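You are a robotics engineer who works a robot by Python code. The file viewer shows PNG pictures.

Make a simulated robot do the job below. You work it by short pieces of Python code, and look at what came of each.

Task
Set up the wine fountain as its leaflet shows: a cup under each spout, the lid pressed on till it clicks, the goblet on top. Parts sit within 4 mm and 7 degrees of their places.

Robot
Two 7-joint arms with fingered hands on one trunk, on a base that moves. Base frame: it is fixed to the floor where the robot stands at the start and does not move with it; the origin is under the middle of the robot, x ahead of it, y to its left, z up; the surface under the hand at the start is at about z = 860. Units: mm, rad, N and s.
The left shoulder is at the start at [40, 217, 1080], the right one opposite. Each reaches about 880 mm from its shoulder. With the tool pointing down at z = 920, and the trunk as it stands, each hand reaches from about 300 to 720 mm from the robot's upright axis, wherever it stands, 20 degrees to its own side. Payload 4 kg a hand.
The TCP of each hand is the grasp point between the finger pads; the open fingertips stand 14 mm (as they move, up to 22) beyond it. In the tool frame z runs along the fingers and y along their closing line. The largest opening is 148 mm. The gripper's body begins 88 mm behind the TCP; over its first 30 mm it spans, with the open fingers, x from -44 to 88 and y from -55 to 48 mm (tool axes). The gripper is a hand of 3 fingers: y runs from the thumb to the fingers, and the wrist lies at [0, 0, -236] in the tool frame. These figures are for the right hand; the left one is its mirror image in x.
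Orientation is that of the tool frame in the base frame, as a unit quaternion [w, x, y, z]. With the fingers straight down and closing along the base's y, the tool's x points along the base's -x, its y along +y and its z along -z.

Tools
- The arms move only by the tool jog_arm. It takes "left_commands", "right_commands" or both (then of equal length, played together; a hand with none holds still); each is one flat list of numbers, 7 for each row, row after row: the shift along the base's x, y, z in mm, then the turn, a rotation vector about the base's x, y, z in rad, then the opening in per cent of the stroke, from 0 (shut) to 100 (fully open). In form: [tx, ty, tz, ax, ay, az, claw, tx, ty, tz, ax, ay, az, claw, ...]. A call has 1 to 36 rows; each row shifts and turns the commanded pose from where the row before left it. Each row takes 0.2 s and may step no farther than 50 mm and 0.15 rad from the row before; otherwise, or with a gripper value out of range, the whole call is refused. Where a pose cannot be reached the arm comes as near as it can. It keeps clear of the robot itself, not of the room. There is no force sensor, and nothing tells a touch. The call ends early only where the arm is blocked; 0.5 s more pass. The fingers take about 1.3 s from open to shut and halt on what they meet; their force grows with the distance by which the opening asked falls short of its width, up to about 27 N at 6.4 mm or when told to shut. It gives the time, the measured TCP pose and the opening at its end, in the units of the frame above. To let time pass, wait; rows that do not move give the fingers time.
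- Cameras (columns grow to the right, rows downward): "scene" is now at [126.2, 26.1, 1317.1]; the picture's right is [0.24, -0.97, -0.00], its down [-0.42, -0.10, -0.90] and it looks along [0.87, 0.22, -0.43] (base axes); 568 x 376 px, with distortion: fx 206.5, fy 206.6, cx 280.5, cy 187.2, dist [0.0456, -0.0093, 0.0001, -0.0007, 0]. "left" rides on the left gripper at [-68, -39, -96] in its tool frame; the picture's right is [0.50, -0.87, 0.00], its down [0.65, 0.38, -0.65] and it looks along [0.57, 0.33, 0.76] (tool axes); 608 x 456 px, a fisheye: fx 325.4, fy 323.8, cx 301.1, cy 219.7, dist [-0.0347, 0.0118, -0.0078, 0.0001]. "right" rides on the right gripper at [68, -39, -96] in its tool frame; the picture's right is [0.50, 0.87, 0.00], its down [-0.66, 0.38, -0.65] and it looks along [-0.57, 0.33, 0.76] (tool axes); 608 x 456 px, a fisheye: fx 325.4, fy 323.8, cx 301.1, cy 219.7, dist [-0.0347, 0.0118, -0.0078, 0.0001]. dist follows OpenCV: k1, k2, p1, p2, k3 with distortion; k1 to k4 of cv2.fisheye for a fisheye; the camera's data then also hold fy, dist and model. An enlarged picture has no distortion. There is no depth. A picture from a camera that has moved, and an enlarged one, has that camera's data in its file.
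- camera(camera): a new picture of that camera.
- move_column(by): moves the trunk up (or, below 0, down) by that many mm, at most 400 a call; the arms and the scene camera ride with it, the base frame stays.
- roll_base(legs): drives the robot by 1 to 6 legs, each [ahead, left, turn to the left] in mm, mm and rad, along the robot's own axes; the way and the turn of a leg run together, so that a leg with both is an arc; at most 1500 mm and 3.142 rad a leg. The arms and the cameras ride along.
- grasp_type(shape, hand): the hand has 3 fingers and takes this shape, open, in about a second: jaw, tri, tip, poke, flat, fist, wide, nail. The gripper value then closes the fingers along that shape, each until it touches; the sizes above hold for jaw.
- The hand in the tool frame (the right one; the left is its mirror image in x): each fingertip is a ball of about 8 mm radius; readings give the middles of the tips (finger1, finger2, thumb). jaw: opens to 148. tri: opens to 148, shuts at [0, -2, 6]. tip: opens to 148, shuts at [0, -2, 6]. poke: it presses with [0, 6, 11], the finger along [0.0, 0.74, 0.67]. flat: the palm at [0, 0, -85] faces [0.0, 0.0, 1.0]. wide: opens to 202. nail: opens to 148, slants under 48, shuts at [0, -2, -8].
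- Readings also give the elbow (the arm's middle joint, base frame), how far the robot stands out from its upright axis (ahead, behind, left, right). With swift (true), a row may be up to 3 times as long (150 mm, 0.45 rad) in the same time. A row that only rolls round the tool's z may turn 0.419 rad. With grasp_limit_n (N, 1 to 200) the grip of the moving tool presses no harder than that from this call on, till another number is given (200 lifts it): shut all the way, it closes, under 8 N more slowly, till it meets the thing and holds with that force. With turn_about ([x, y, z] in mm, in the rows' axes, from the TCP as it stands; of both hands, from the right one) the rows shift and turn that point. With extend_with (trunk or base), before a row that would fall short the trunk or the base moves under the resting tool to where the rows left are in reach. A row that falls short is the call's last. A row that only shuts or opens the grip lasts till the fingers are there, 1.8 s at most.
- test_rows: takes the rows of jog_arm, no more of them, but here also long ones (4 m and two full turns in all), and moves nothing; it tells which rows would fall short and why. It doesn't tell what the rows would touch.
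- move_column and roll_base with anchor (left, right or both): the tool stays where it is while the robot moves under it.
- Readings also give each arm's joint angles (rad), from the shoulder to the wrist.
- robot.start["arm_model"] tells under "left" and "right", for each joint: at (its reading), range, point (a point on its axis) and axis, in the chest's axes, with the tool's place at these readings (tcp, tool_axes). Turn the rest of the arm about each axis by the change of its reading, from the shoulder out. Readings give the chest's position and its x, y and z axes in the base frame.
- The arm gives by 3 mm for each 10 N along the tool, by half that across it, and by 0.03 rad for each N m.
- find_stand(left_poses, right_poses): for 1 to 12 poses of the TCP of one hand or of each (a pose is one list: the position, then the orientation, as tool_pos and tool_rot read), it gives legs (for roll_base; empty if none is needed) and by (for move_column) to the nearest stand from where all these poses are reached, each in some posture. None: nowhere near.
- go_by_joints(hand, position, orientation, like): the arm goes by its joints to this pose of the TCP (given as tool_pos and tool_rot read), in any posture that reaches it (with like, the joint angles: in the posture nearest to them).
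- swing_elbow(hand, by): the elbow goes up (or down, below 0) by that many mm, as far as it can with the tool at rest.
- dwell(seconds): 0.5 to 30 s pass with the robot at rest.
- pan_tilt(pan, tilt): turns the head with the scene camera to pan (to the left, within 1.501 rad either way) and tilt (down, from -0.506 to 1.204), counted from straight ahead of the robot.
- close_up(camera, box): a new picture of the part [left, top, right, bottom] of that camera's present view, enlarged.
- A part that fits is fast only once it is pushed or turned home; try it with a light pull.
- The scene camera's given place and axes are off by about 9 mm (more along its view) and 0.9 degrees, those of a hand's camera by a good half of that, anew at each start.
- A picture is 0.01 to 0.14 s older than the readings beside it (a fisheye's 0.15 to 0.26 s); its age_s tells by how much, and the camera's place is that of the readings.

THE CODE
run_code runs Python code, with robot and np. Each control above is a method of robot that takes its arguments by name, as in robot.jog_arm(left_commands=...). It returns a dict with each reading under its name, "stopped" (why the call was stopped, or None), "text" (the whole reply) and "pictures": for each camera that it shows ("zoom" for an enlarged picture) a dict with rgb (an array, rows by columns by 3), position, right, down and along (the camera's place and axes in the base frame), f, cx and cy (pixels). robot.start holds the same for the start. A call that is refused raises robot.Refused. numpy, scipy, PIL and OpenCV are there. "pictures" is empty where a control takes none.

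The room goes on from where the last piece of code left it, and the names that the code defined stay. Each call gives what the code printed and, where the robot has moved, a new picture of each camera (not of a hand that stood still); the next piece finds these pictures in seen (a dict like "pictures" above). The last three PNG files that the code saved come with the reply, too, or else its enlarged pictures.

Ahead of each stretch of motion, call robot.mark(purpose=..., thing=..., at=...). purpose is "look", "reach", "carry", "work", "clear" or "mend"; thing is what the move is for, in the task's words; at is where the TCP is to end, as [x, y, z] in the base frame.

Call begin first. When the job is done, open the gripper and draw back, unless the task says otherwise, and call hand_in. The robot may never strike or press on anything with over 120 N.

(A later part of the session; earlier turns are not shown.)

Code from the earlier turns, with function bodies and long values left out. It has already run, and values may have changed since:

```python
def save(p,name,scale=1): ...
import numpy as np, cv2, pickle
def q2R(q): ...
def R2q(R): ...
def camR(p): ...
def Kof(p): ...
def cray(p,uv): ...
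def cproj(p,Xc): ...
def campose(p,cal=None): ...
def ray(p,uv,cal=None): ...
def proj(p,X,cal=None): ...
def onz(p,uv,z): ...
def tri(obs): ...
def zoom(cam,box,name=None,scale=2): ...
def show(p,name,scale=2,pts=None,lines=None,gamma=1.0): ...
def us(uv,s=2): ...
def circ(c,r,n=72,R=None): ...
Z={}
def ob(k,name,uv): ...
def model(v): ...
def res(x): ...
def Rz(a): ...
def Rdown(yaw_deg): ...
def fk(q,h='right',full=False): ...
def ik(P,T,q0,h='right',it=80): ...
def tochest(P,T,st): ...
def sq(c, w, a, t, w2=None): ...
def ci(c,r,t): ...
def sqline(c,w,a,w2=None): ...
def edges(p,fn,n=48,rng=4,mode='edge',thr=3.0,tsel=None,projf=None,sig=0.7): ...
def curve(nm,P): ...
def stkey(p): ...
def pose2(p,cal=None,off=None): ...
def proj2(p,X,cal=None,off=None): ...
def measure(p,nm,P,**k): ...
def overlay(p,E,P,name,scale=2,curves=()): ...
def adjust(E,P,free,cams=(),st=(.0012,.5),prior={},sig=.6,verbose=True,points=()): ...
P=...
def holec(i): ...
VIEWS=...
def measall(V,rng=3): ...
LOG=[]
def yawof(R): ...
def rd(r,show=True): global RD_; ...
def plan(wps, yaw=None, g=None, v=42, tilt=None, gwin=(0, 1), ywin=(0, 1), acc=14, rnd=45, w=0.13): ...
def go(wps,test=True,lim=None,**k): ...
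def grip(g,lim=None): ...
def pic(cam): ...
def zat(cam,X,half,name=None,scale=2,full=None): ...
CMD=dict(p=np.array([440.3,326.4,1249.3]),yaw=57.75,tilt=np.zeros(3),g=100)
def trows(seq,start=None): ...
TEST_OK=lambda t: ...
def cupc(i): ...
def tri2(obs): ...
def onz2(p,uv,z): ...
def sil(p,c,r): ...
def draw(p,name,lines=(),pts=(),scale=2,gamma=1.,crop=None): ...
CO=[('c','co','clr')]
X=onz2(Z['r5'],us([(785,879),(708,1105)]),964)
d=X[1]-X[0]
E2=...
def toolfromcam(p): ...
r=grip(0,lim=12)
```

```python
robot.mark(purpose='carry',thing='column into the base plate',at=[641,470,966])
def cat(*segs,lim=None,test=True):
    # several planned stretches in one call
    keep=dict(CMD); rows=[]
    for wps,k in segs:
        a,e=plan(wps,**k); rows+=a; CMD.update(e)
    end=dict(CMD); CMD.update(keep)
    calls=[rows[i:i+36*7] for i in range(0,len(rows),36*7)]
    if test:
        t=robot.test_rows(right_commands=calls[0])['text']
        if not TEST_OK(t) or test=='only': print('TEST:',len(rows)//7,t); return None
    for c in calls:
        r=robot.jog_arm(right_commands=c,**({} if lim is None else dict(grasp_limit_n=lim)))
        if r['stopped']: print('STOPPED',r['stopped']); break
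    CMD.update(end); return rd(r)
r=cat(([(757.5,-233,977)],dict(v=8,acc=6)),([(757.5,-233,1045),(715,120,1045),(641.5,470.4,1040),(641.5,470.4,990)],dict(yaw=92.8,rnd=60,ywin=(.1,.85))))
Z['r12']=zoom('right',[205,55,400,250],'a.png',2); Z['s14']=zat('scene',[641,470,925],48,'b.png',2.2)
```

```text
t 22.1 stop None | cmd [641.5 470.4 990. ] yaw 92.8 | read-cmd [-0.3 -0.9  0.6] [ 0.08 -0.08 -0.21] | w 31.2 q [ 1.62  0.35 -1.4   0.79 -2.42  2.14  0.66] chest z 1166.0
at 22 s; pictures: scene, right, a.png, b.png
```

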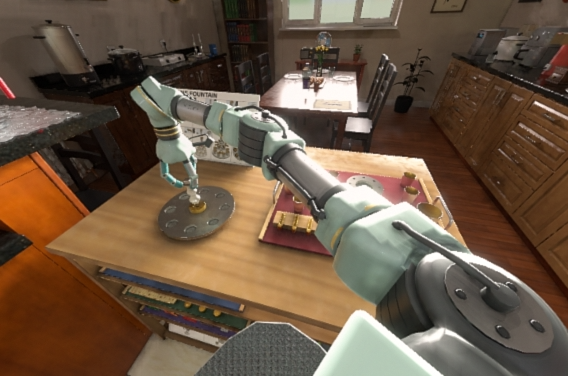

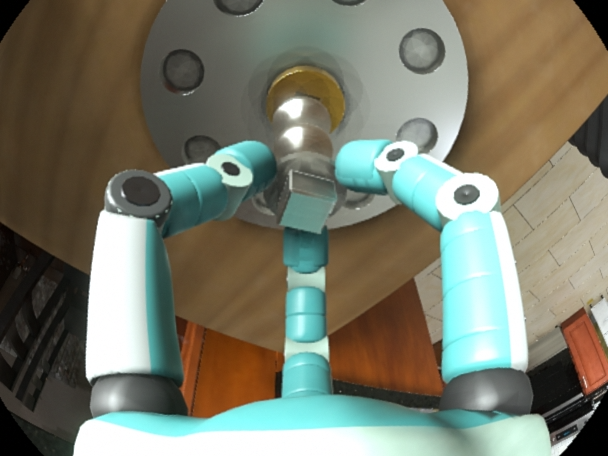

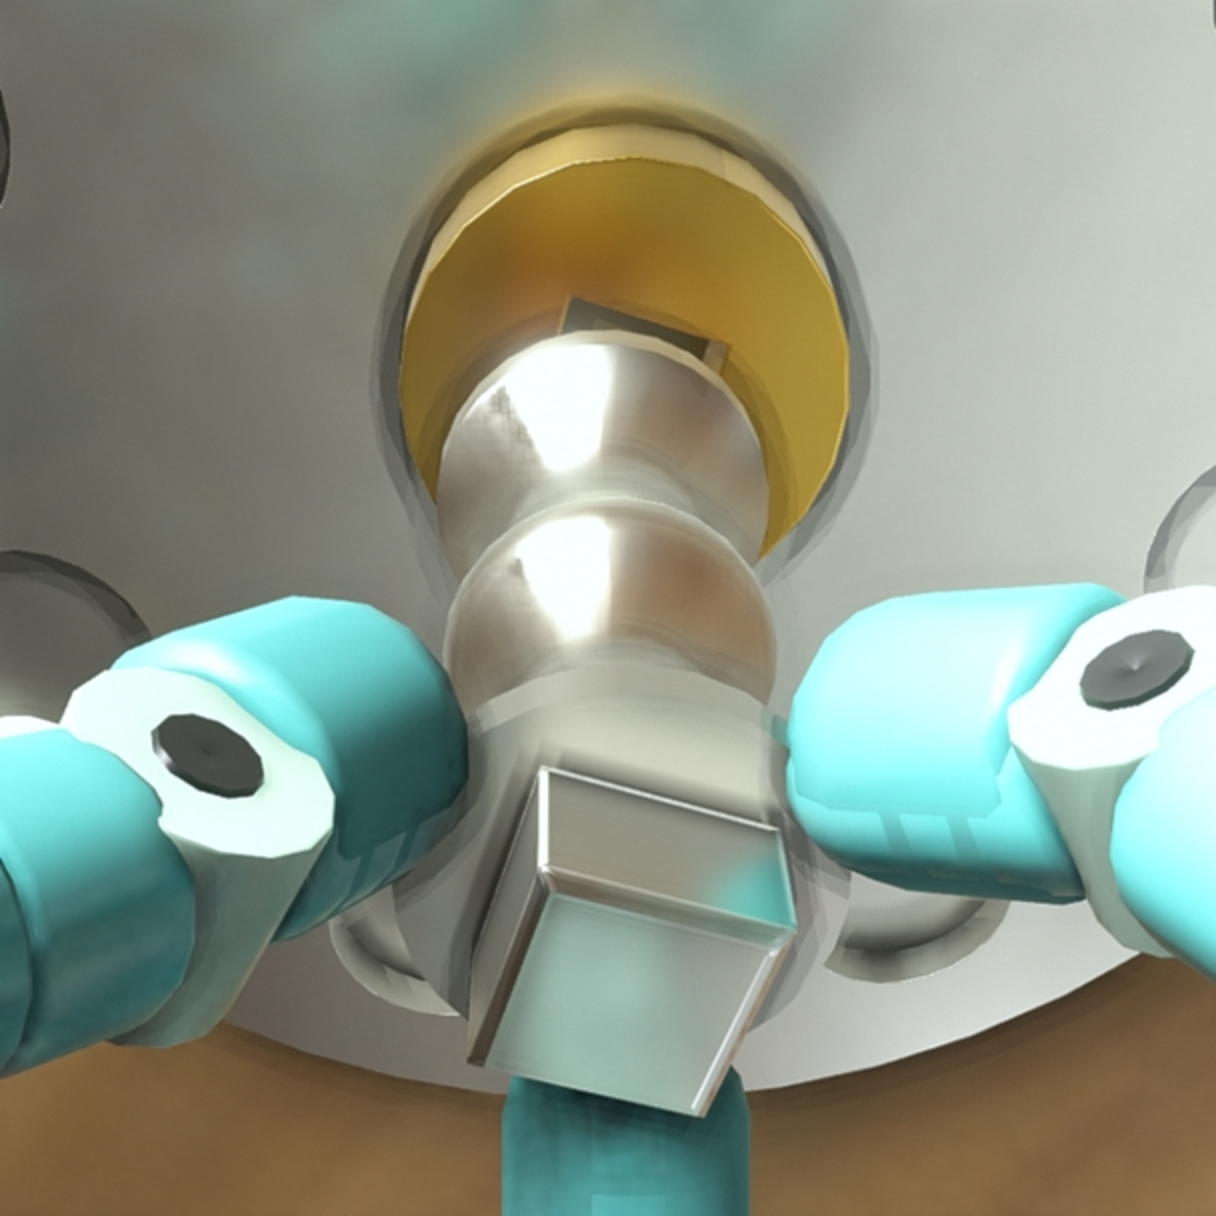

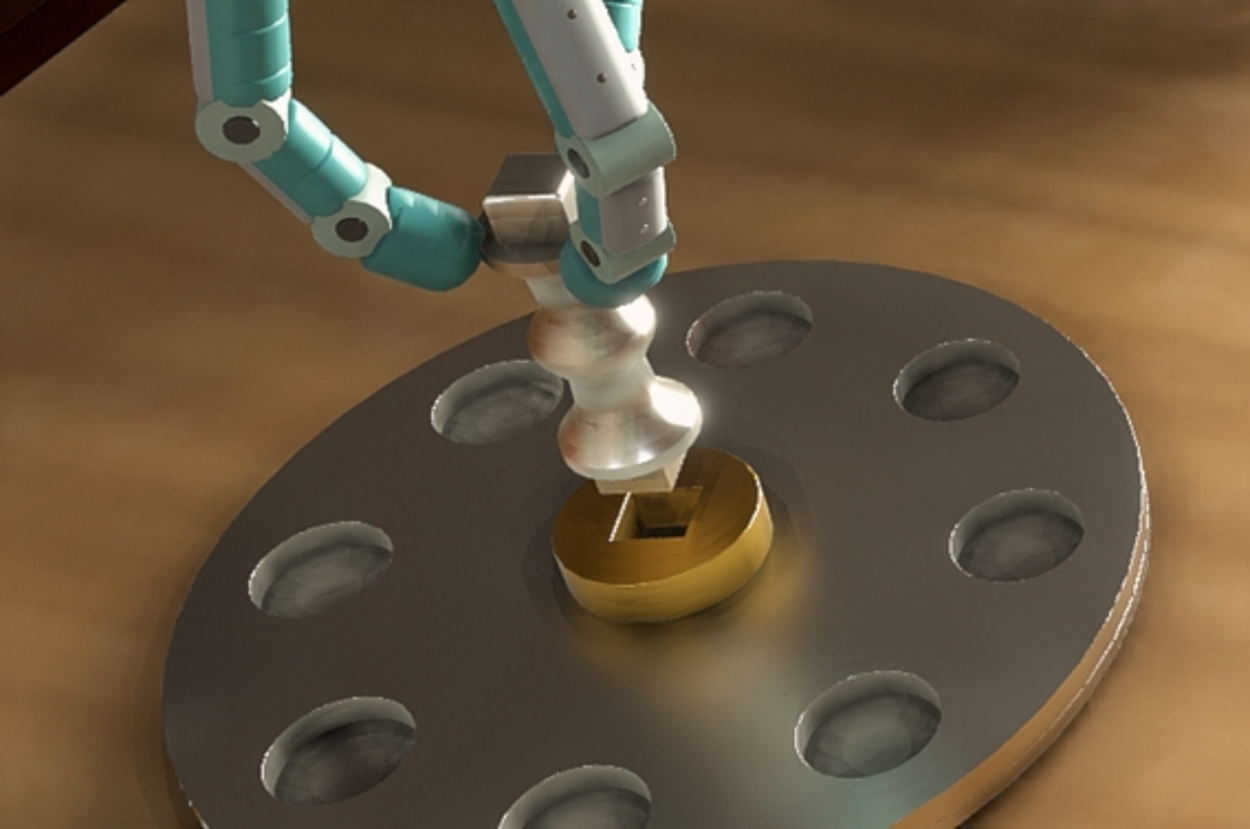

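```python
Z['r13']=zoom('right',[135,0,475,240],None); Z['s15']=zat('scene',[641,470,900],20,None)
VIEWS['r13']=[('hole',i) for i in (0,1,2,3,6,7)]+[('plrim',),('boss',)]; VIEWS['s14']=[('hole',i) for i in (0,1,2,3,4,5,6)]+[('plrim',),('boss',),('sock',)]
for it in range(3):
    E2=measall({k:VIEWS[k] for k in('r13','s14')},[6,3,2][it]); adjust(E2,P,[],st=(.002,1.),verbose=2*(it==2))
overlay(Z['r13'],E2,P,'a.png',1.5)
P.update(f_x=641.4,f_y=470.2,ft_z=884+32.6,ft_r=17,f_a=np.radians(15.5))
c=[P['f_x'],P['f_y']]
L=[circ(c+[916.6],17),circ(c+[914.4],17),sqline(c+[902.4],18,P['f_a']),sqline(c+[890.3],19,P['f_a']),sqline(c+[985.2],18,P['f_a'])]
draw(Z['s15'],'b.png',L,scale=2); draw(Z['r12'],'c.png',L,scale=2)
```

```text
n 637 med px 0.29 out 0.07

('right', np.float64(685.1), np.float64(404.6), np.float64(1085.4)) [-0.09  0.14 -0.04] [-0.39  1.44  1.29]
('scene', np.float64(206.5), np.float64(75.6), np.float64(1380.3)) [-0.01  0.02 -0.02] [0.02 0.44 0.24]
at 22 s; pictures: a.png, b.png, c.png
```

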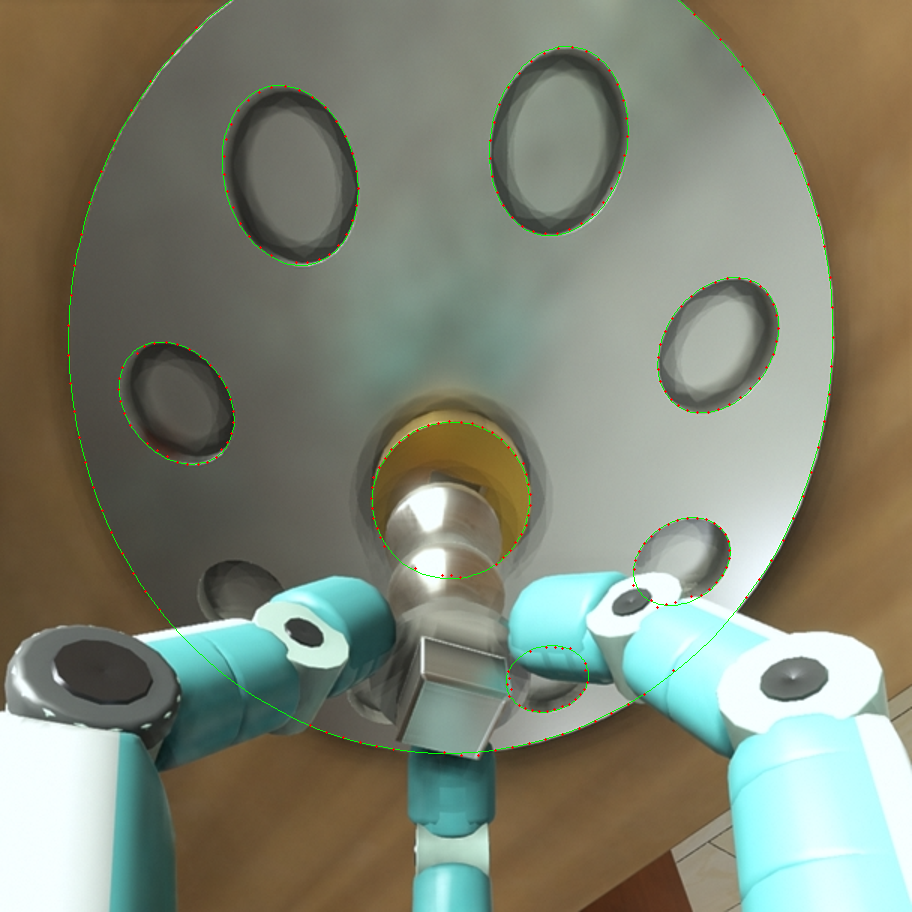

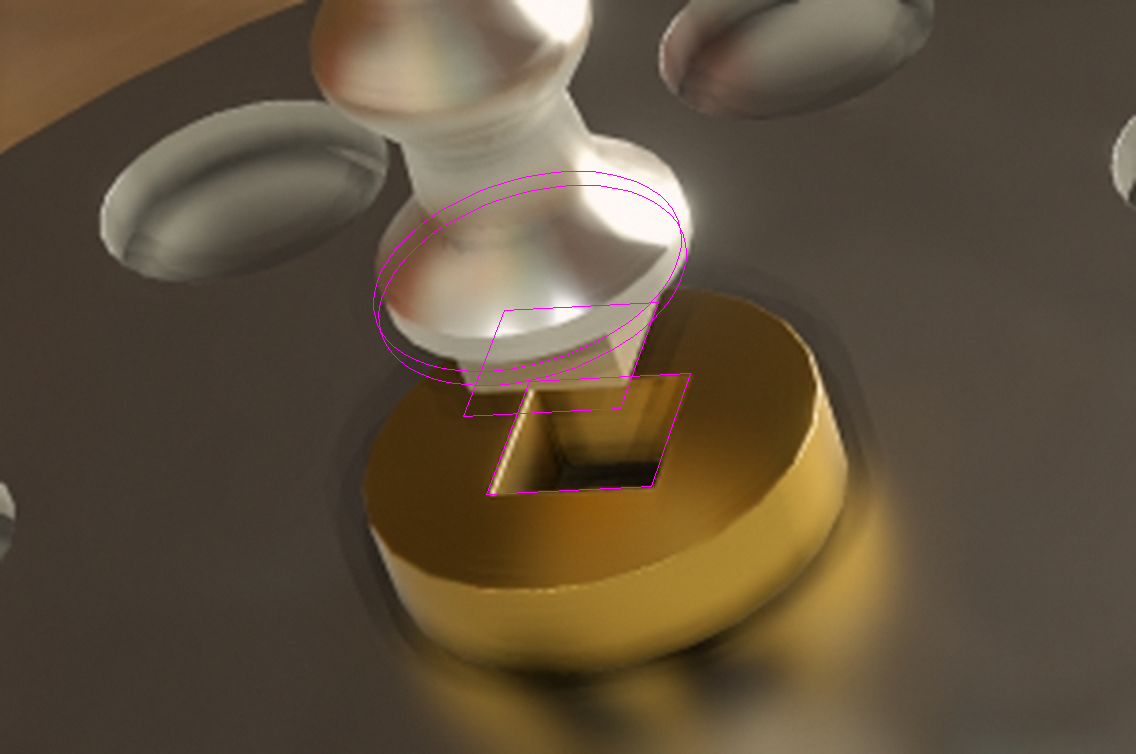

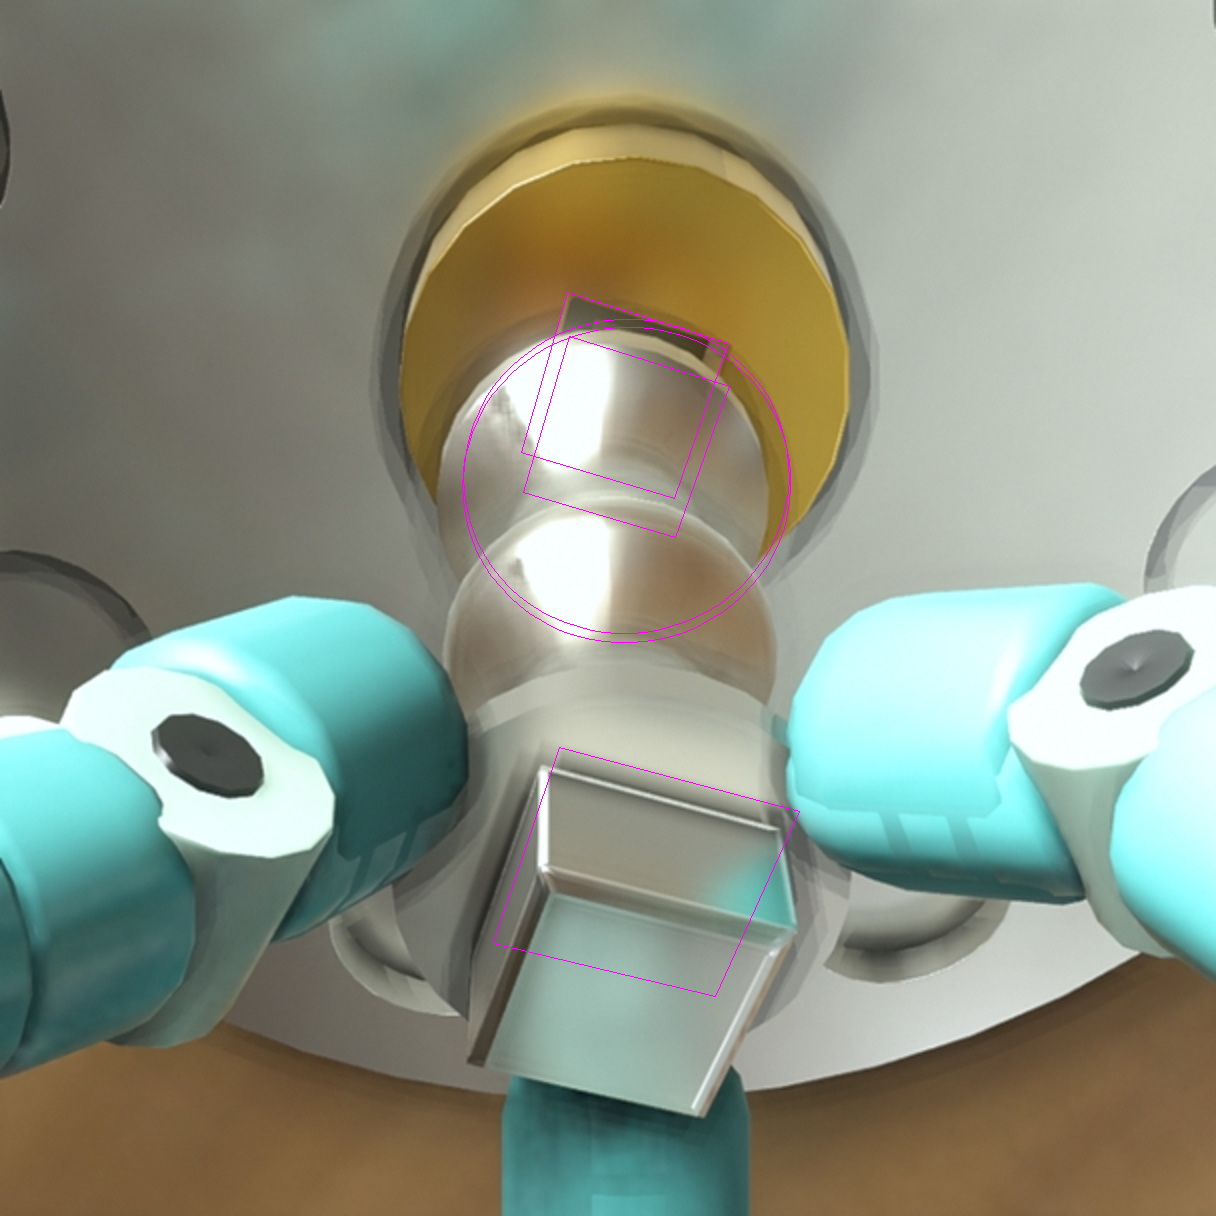

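```python
def nearsel(p,c,half=80):
    C=pose2(p)[1]; az=np.arctan2(C[1]-c[1],C[0]-c[0])
    return lambda t: np.cos(2*np.pi*t-az)>np.cos(np.radians(half))
P.update(f_x=643.2,f_y=471.8,ft_z=915.5,ft_r=17)
for it in range(3):
    E2=[(Z[k],('c','f','ft'),measure(Z[k],('c','f','ft'),P,rng=3 if it<2 else 2,n=96,tsel=nearsel(Z[k],c,85))) for k in('r12','s15')]
    adjust(E2,P,['f_x','f_y','ft_z','ft_r'],st=None,verbose=it==2,prior={'ft_r':(17,.1)})
overlay(Z['r12'],E2,P,'a.png',1.3); overlay(Z['s15'],E2,P,'b.png',1.5)
# peg bottom edge (scene), top peg base corners (right)
for z in (902.5,903.5,904.5,905.5): X=onz2(Z['s15'],us([(471,392),(627,385)]),z); d=X[0]-X[1]; m=X.mean(0)[:2]-c; print(z,Rz(-P['f_a'])[:2,:2]@m,np.linalg.norm(d),np.degrees(np.arctan2(d[1],d[0]))-90)
for z in (985,986,987): X=onz2(Z['r12'],us([(543,767),(780,829)]),z); d=X[0]-X[1]; m=X.mean(0)[:2]-c; print(z,Rz(-P['f_a'])[:2,:2]@m,np.linalg.norm(d),np.degrees(np.arctan2(d[1],d[0])))
print(Rz(-P['f_a'])[:2,:2]@[P['f_x']-P['pl_x'],P['f_y']-P['pl_y']])
```

```text
n 66 med px 0.23 out 0.15
f_x=643.26(0.04); f_y=472.07(0.05); ft_z=915.57(0.08); ft_r=17.01(0.04)
902.5 [-5.08  0.15] 17.948766762442702 15.144690489022324
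903.5 [-6.17 -0.4 ] 17.910860769728927 15.144690489022594
904.5 [-7.25 -0.95] 17.872954777015092 15.144690489022167
905.5 [-8.34 -1.5 ] 17.83504878430135 15.144690489022793
985 [ 0.69 -7.05] 17.906989309002974 15.474333130188208
986 [ 0.92 -7.65] 17.739849481584198 15.47433313018827
987 [ 1.16 -8.26] 17.572709654165315 15.474333130188437
[2.35 1.28]
at 22 s; pictures: a.png, b.png
```

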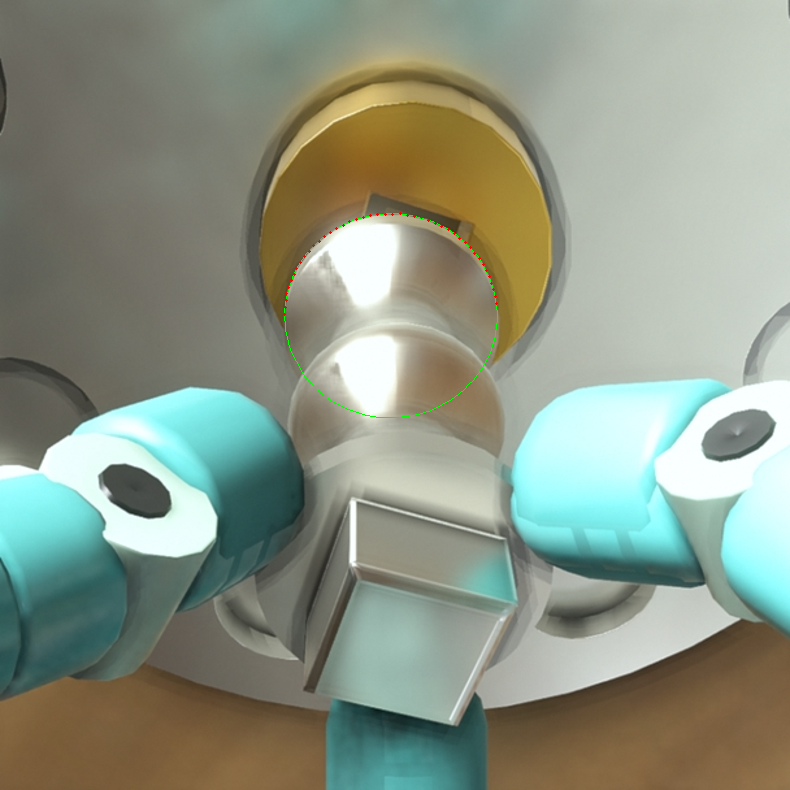

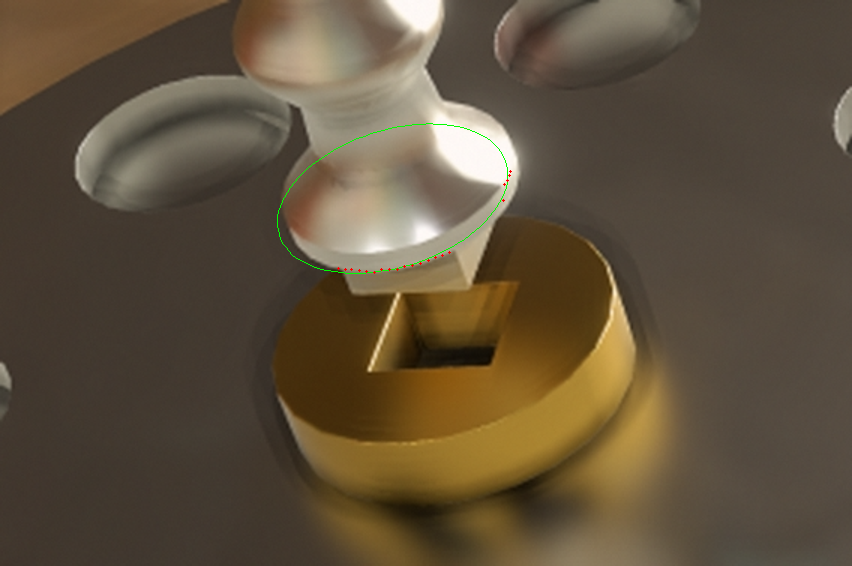

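```python
P.update(f_x=643.7,f_y=471.0,ft_z=917.0,ft_r=17,pz=904.5)
for it in range(3):
    E2=[(Z[k],('c','f','ft'),measure(Z[k],('c','f','ft'),P,rng=3 if it<2 else 2,n=96,tsel=nearsel(Z[k],c,85))) for k in('r12','s15')]
    cor=lambda sx,sy:(lambda Q:np.array([Q['f_x'],Q['f_y'],Q['pz']])+Rz(Q['f_a'])@[9*sx,9*sy,0])
    pts=[(Z['s15'],cor(-1,1),us((471,392))),(Z['s15'],cor(-1,-1),us((627,385)))]*6
    adjust(E2,P,['f_x','f_y','ft_z','ft_r','pz'],st=None,verbose=it==2,prior={'ft_r':(17,.1)},points=pts)
overlay(Z['s15'],E2,P,'b.png',2)
print(Rz(-P['f_a'])[:2,:2]@[P['f_x']-P['pl_x'],P['f_y']-P['pl_y']])
```

```text
n 88 med px 0.25 out 0.23
f_x=643.46(0.03); f_y=471.75(0.04); ft_z=916.37(0.10); ft_r=16.92(0.04); pz=903.99(0.06)
[2.46 0.92]
at 22 s; pictures: b.png
```

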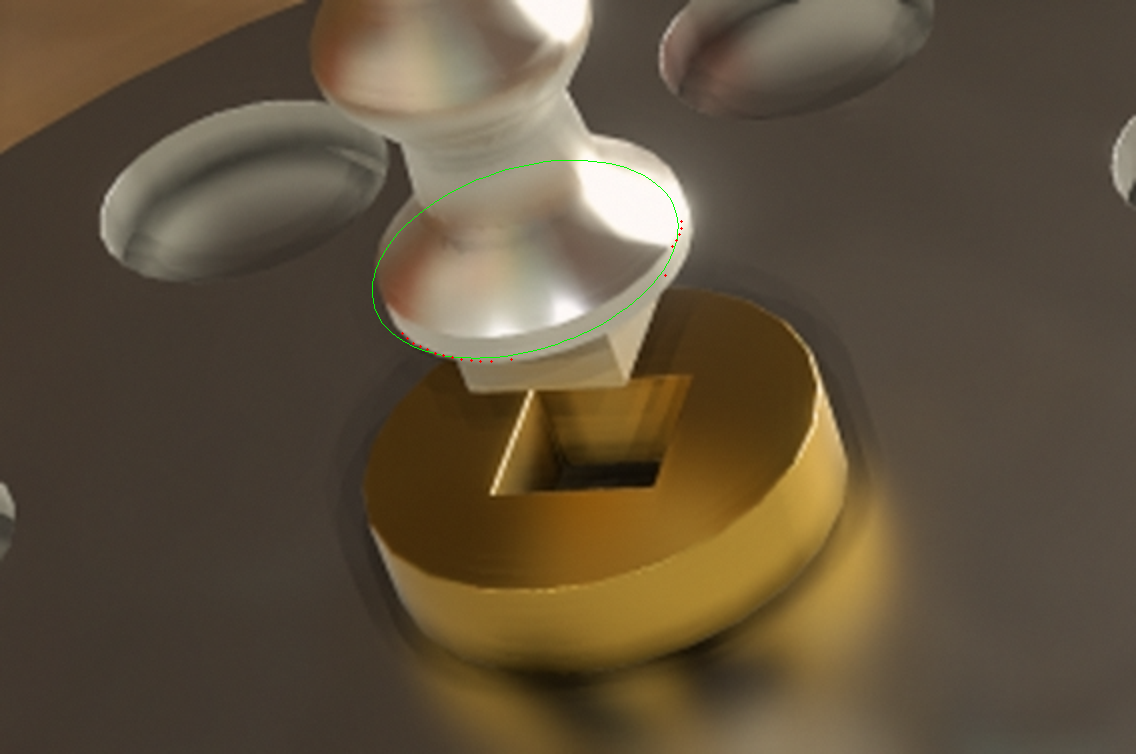

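```python
d=Rz(P['f_a'])@np.array([-2.4,-0.4,-10.7])
r=go([CMD['p']+d],v=5,acc=4)
Z['r14']=zoom('right',[250,50,355,155],None); Z['s16']=zat('scene',[641,470,895],20,None); Z['r15']=zoom('right',[135,0,475,240],None)
VIEWS['r15']=[('hole',i) for i in (0,1,2,3,7)]+[('plrim',),('boss',)]
for it in range(3):
    E2=measall({'r15':VIEWS['r15'],'s16':[('boss',),('hole',3),('hole',4)],'r14':[('boss',)]},[6,3,2][it]); adjust(E2,P,[],st=(.002,1.),verbose=2*(it==2))
L=[circ(c+[905.7],17),sqline(c+[893.3],18,P['f_a']),sqline(c+[890.3],19,P['f_a']),circ(c+[890.3],25.5)]
draw(Z['s16'],'b.png',L,scale=2); draw(Z['r14'],'c.png',L,scale=2); draw(Z['s16'],'a.png',[],scale=4,crop=(700,400,1700,1300))
```

```text
t 23.3 stop None | cmd [639.29 469.37 979.3 ] yaw 92.8 | read-cmd [-0.19 -0.97  0.2 ] [ 0.    0.   -0.21] | w 31.2 q [ 1.59  0.37 -1.39  0.83 -2.42  2.13  0.69] chest z 1166.0
n 368 med px 0.37 out 0.07

('right', np.float64(682.7), np.float64(400.9), np.float64(1075.5)) [-0.04 -0.06 -0.1 ] [0.15 1.62 0.57]
('scene', np.float64(206.6), np.float64(75.6), np.float64(1380.4)) [-0.05  0.03 -0.02] [0.19 0.95 0.52]
at 23 s; pictures: scene, right, b.png, c.png, a.png
```

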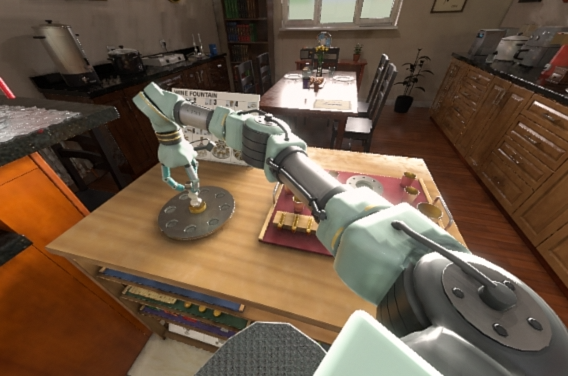

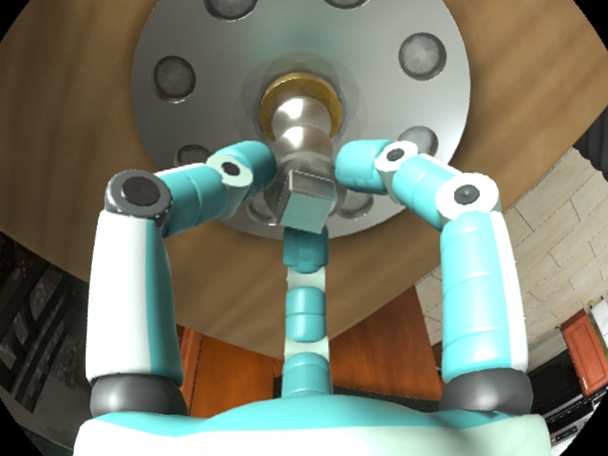

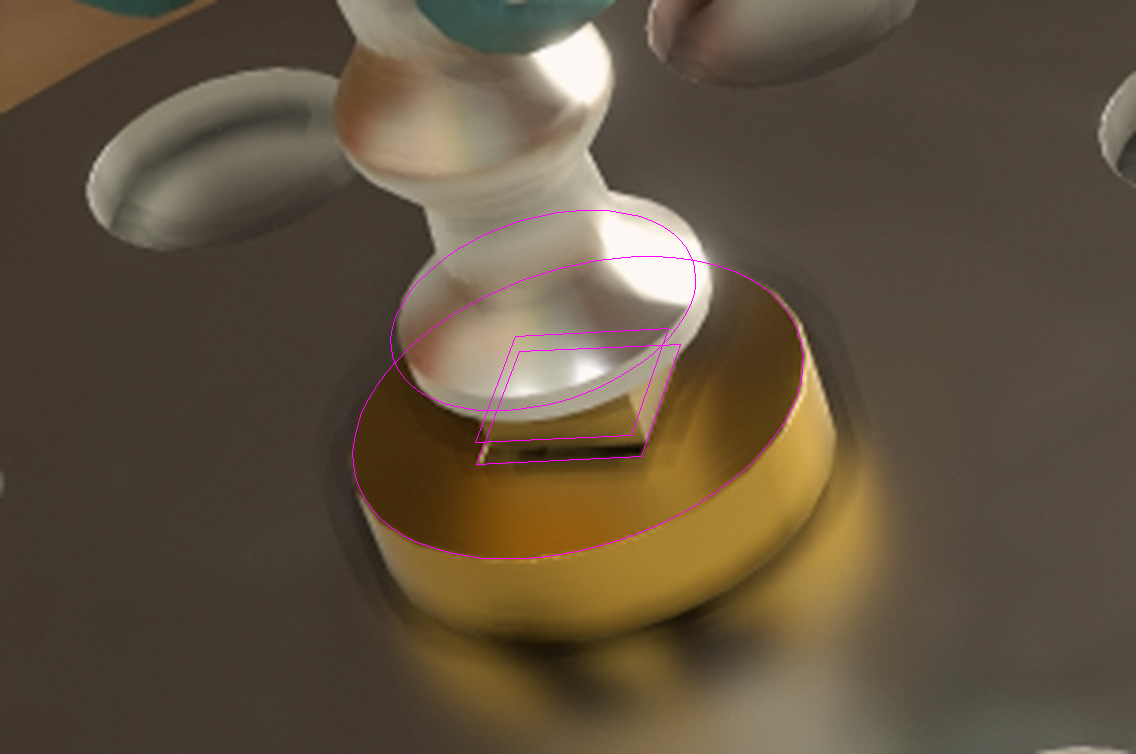

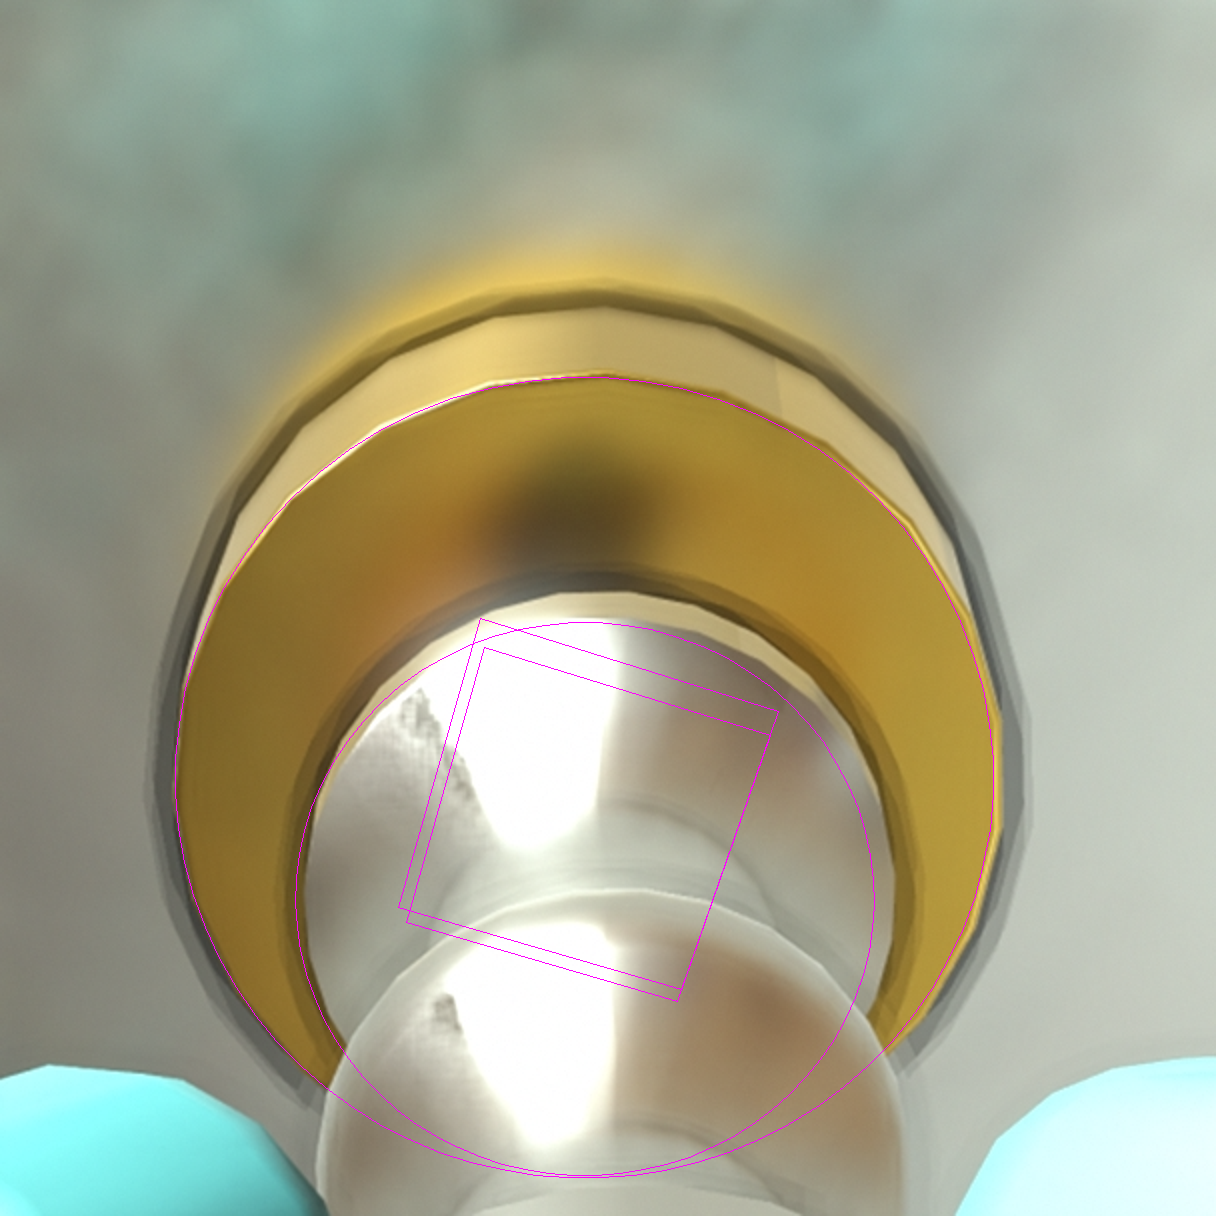

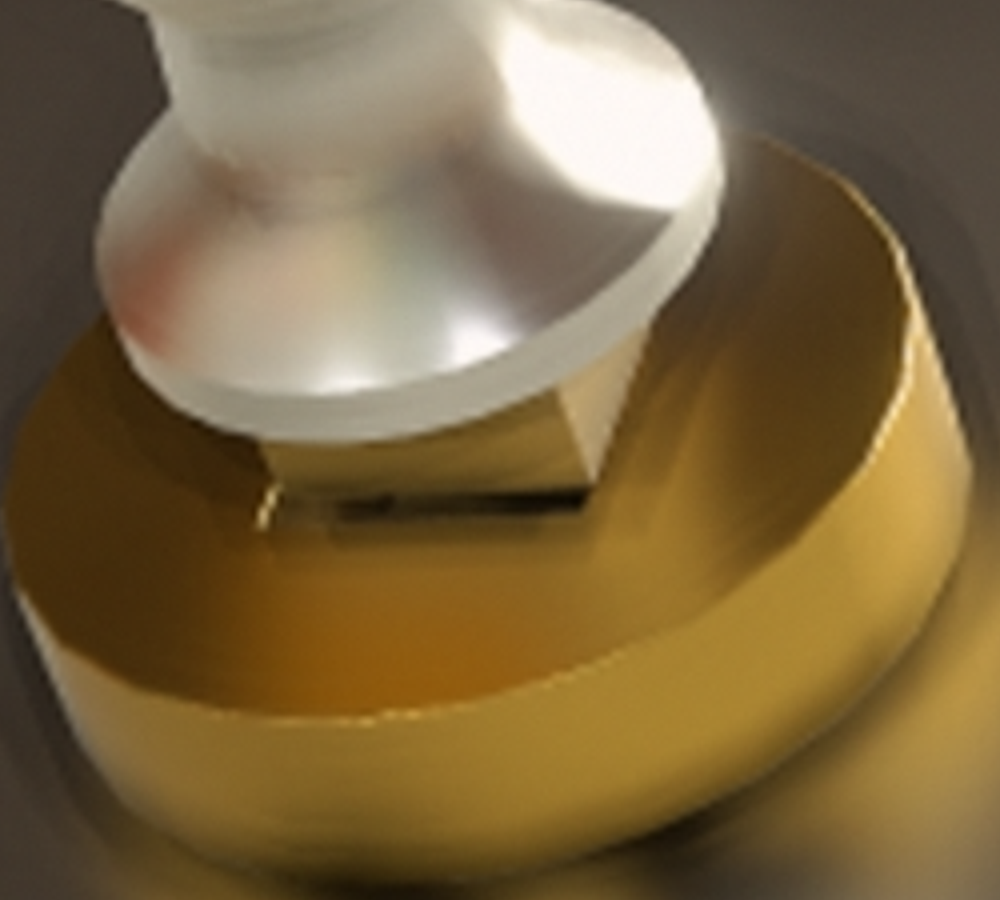

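```python
Z['r16']=zoom('right',[250,50,355,155],None); Z['s17']=zat('scene',[641,470,895],20,None)
print(Z['r16']['position'],Z['r14']['position'],Z['s17']['position'],Z['s16']['position'])
def shift(a,b,box=None):
    A=a['rgb'].astype(np.float32).mean(2);B=b['rgb'].astype(np.float32).mean(2)
    if box: A=A[box[1]:box[3],box[0]:box[2]];B=B[box[1]:box[3],box[0]:box[2]]
    return cv2.phaseCorrelate(A,B,cv2.createHanningWindow(A.shape[::-1],cv2.CV_32F))[0]
print(shift(Z['r14'],Z['r16'],(100,120,500,260)),shift(Z['s16'],Z['s17'],(150,0,400,200)))
L=[circ(c+[905.7],17),sqline(c+[893.3],18,P['f_a']),sqline(c+[890.3],19,P['f_a']),circ(c+[890.3],25.5)]
draw(Z['r16'],'a.png',L,scale=1.5); draw(Z['s17'],'b.png',L,scale=2)
for l in LOG[-2:]: print(np.round(l['q'],3).tolist(),l['chest'])
```

```text
[ 682.7  400.9 1075.5] [ 682.7  400.9 1075.5] [ 206.6   75.6 1380.4] [ 206.6   75.6 1380.4]
(0.015290293123115362, -0.00434804296989455) (0.010253450483276083, 0.016120693401177277)
[1.616, 0.351, -1.398, 0.791, -2.417, 2.143, 0.656] [ 101.8   36.6 1166. ]
[1.592, 0.367, -1.389, 0.834, -2.419, 2.128, 0.689] [ 101.8   36.6 1166. ]
at 23 s; pictures: a.png, b.png
```

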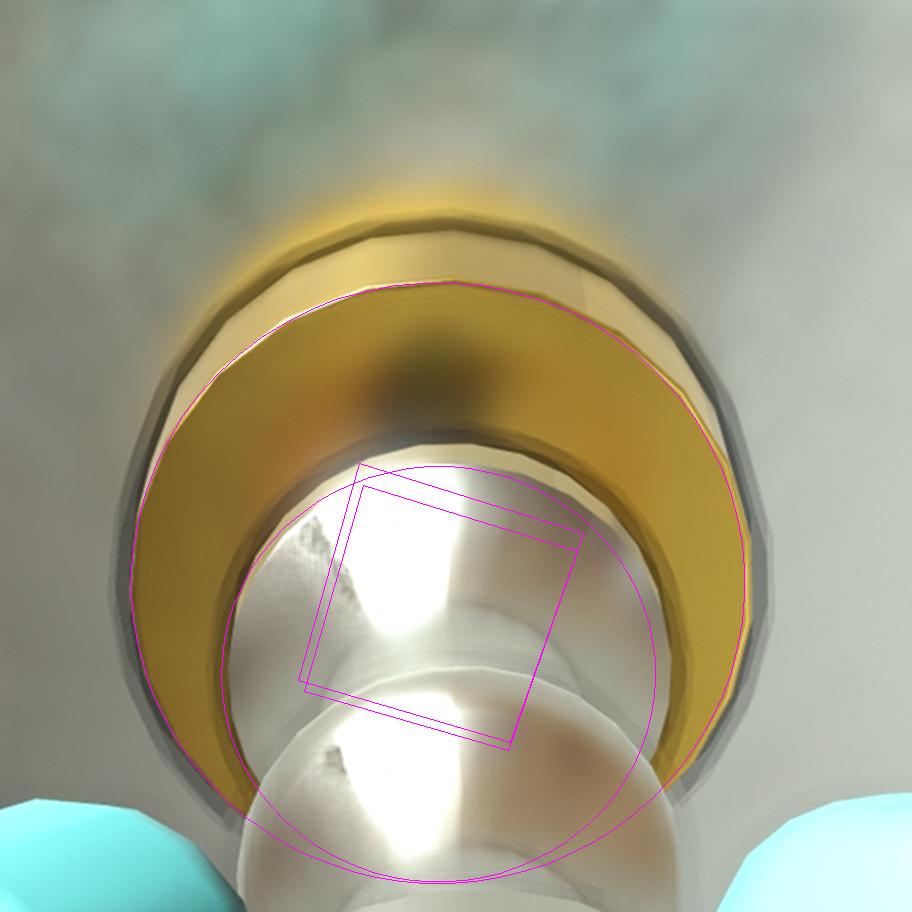

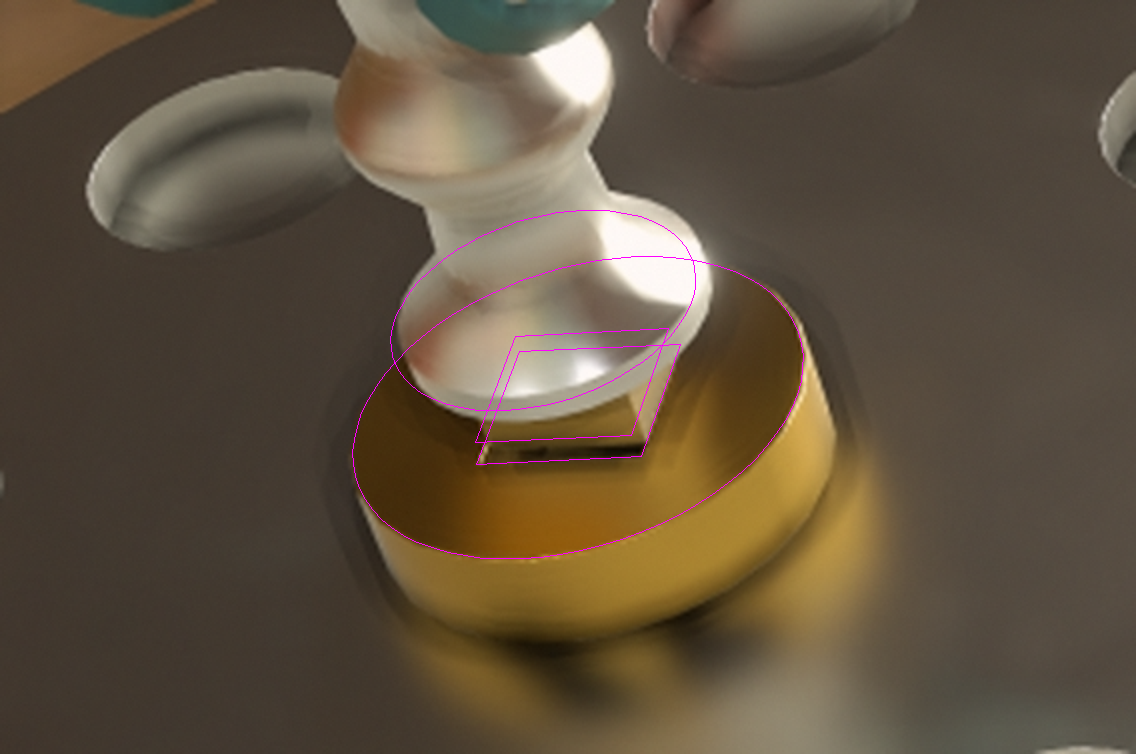

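```python
def colmeas(fz,name=None):
    a=zoom('right',[250,50,355,155]); b=zoom('right',[135,0,475,240]); s=zat('scene',[641,470,895],20)
    for it in range(3):
        E2=[(b,nm,measure(b,nm,P,rng=[6,3,2][it],n=40)) for nm in VIEWS['r15'][:6]]+[(a,('boss',),measure(a,('boss',),P,rng=[14,5,3][it],n=96,tsel=nearsel(a,c,130)))]+[(s,nm,measure(s,nm,P,rng=[6,3,2][it],n=64)) for nm in [('boss',),('hole',3),('hole',4)]]
        adjust(E2,P,[],st=(.002,1.),verbose=0)
    P.update(f_x=c[0],f_y=c[1],ft_z=fz,ft_r=17)
    for rg in (12,5,2):
        E3=[(a,('c','f','ft'),measure(a,('c','f','ft'),P,rng=rg,n=96,tsel=nearsel(a,c,95),mode='-'))]; adjust(E3,P,['f_x','f_y'],st=None,verbose=0)
    print('flange offset u,v',Rz(-P['f_a'])[:2,:2]@[P['f_x']-P['pl_x'],P['f_y']-P['pl_y']],'cam true-cmd',pose2(a)[1]-campose(a)[1]+a['position']-(CMD['p']+CMD['R']@[68,-39,-96]))
    overlay(a,E3+E2,P,'a.png',1.3); draw(s,'b.png',[sqline(c+[fz-12.4],18,P['f_a'])],scale=4,crop=(700,400,1700,1300))
    return a,s
d=Rz(P['f_a'])@np.array([0.5,1.6,-0.7])
r=go([CMD['p']+d],v=5,acc=4)
a,s=colmeas(905.0)
```

```text
t 24.1 stop None | cmd [639.35 471.05 978.6 ] yaw 92.8 | read-cmd [-0.05 -1.45 -0.5 ] [ 0.    0.   -0.21] | w 31.2 q [ 1.59  0.36 -1.39  0.82 -2.42  2.12  0.68] chest z 1166.0
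flange offset u,v [-0.66  0.71] cam true-cmd [ 0.96 -0.53 -0.06]
at 24 s; pictures: scene, a.png, b.png
```

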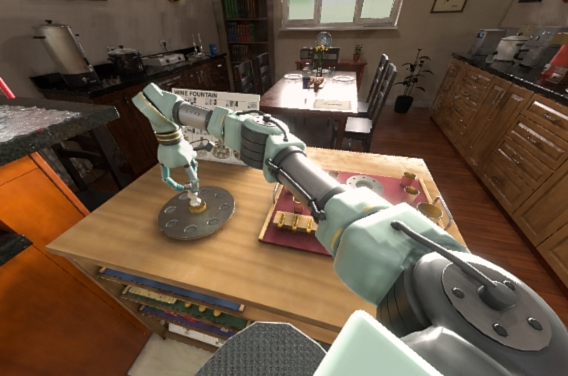

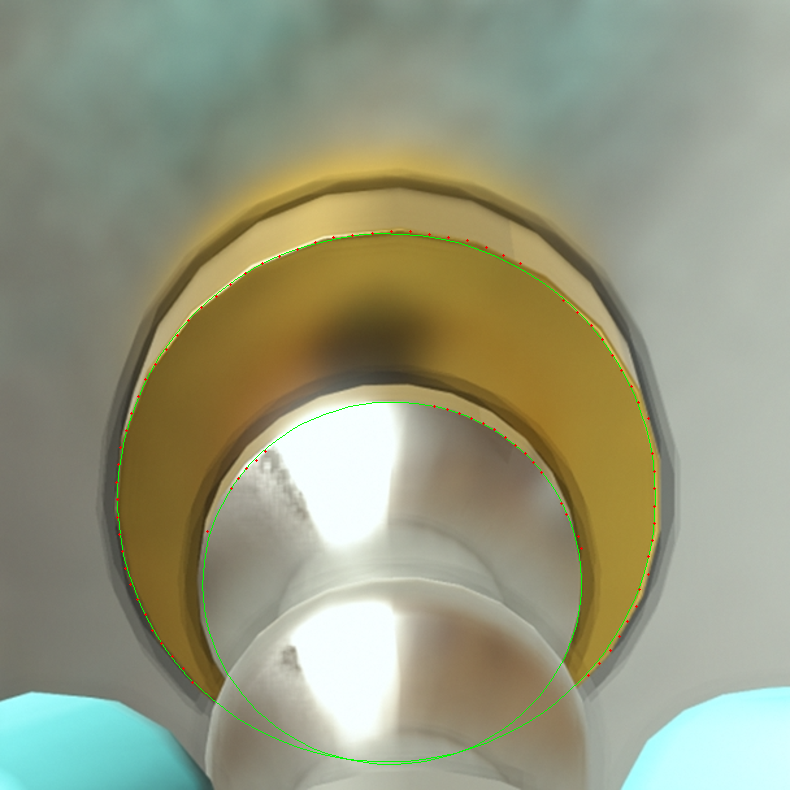

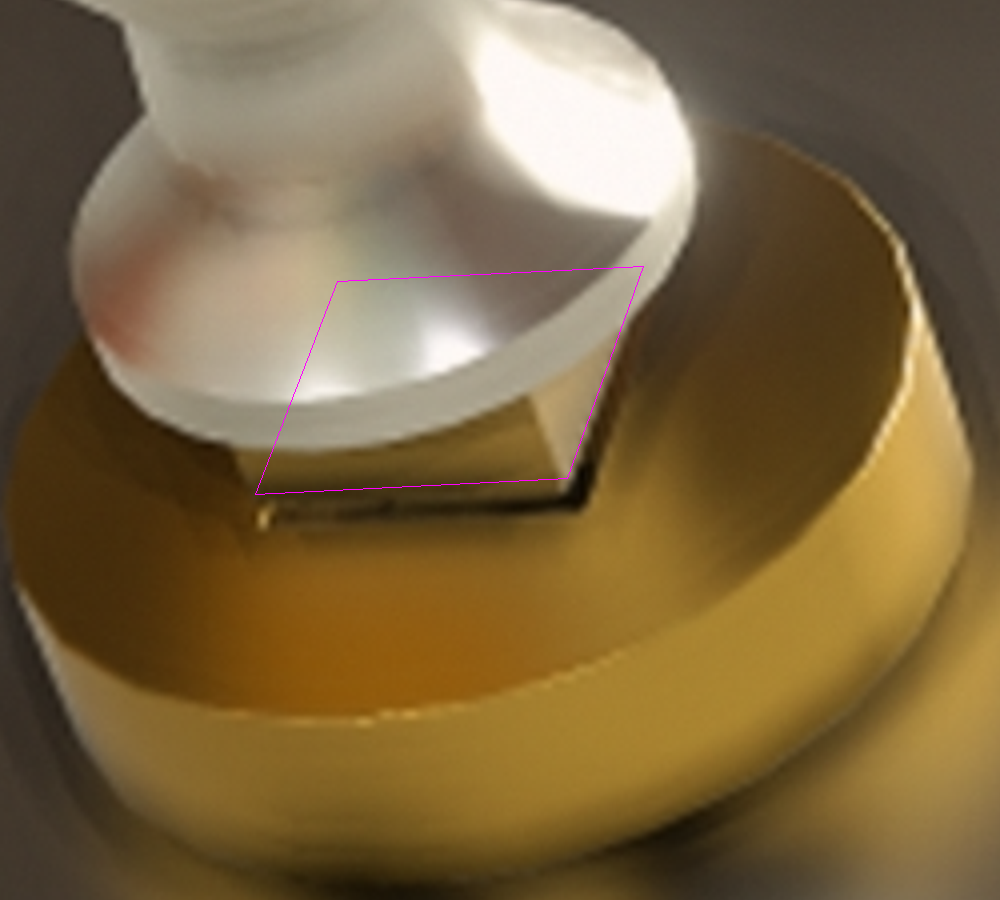

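```python
d=Rz(P['f_a'])@np.array([0.25,0.1,-5.5])
r=go([CMD['p']+d],v=3,acc=3)
a,s=colmeas(898.8)
```

```text
t 25.3 stop None | cmd [639.56 471.21 973.1 ] yaw 92.8 | read-cmd [-0.76 -1.91 -0.2 ] [ 0.    0.   -0.21] | w 31.2 q [ 1.58  0.36 -1.39  0.82 -2.42  2.11  0.69] chest z 1166.0
flange offset u,v [ 0.3 -0.6] cam true-cmd [ 0.31 -0.39  0.79]
at 25 s; pictures: scene, right, a.png, b.png
```

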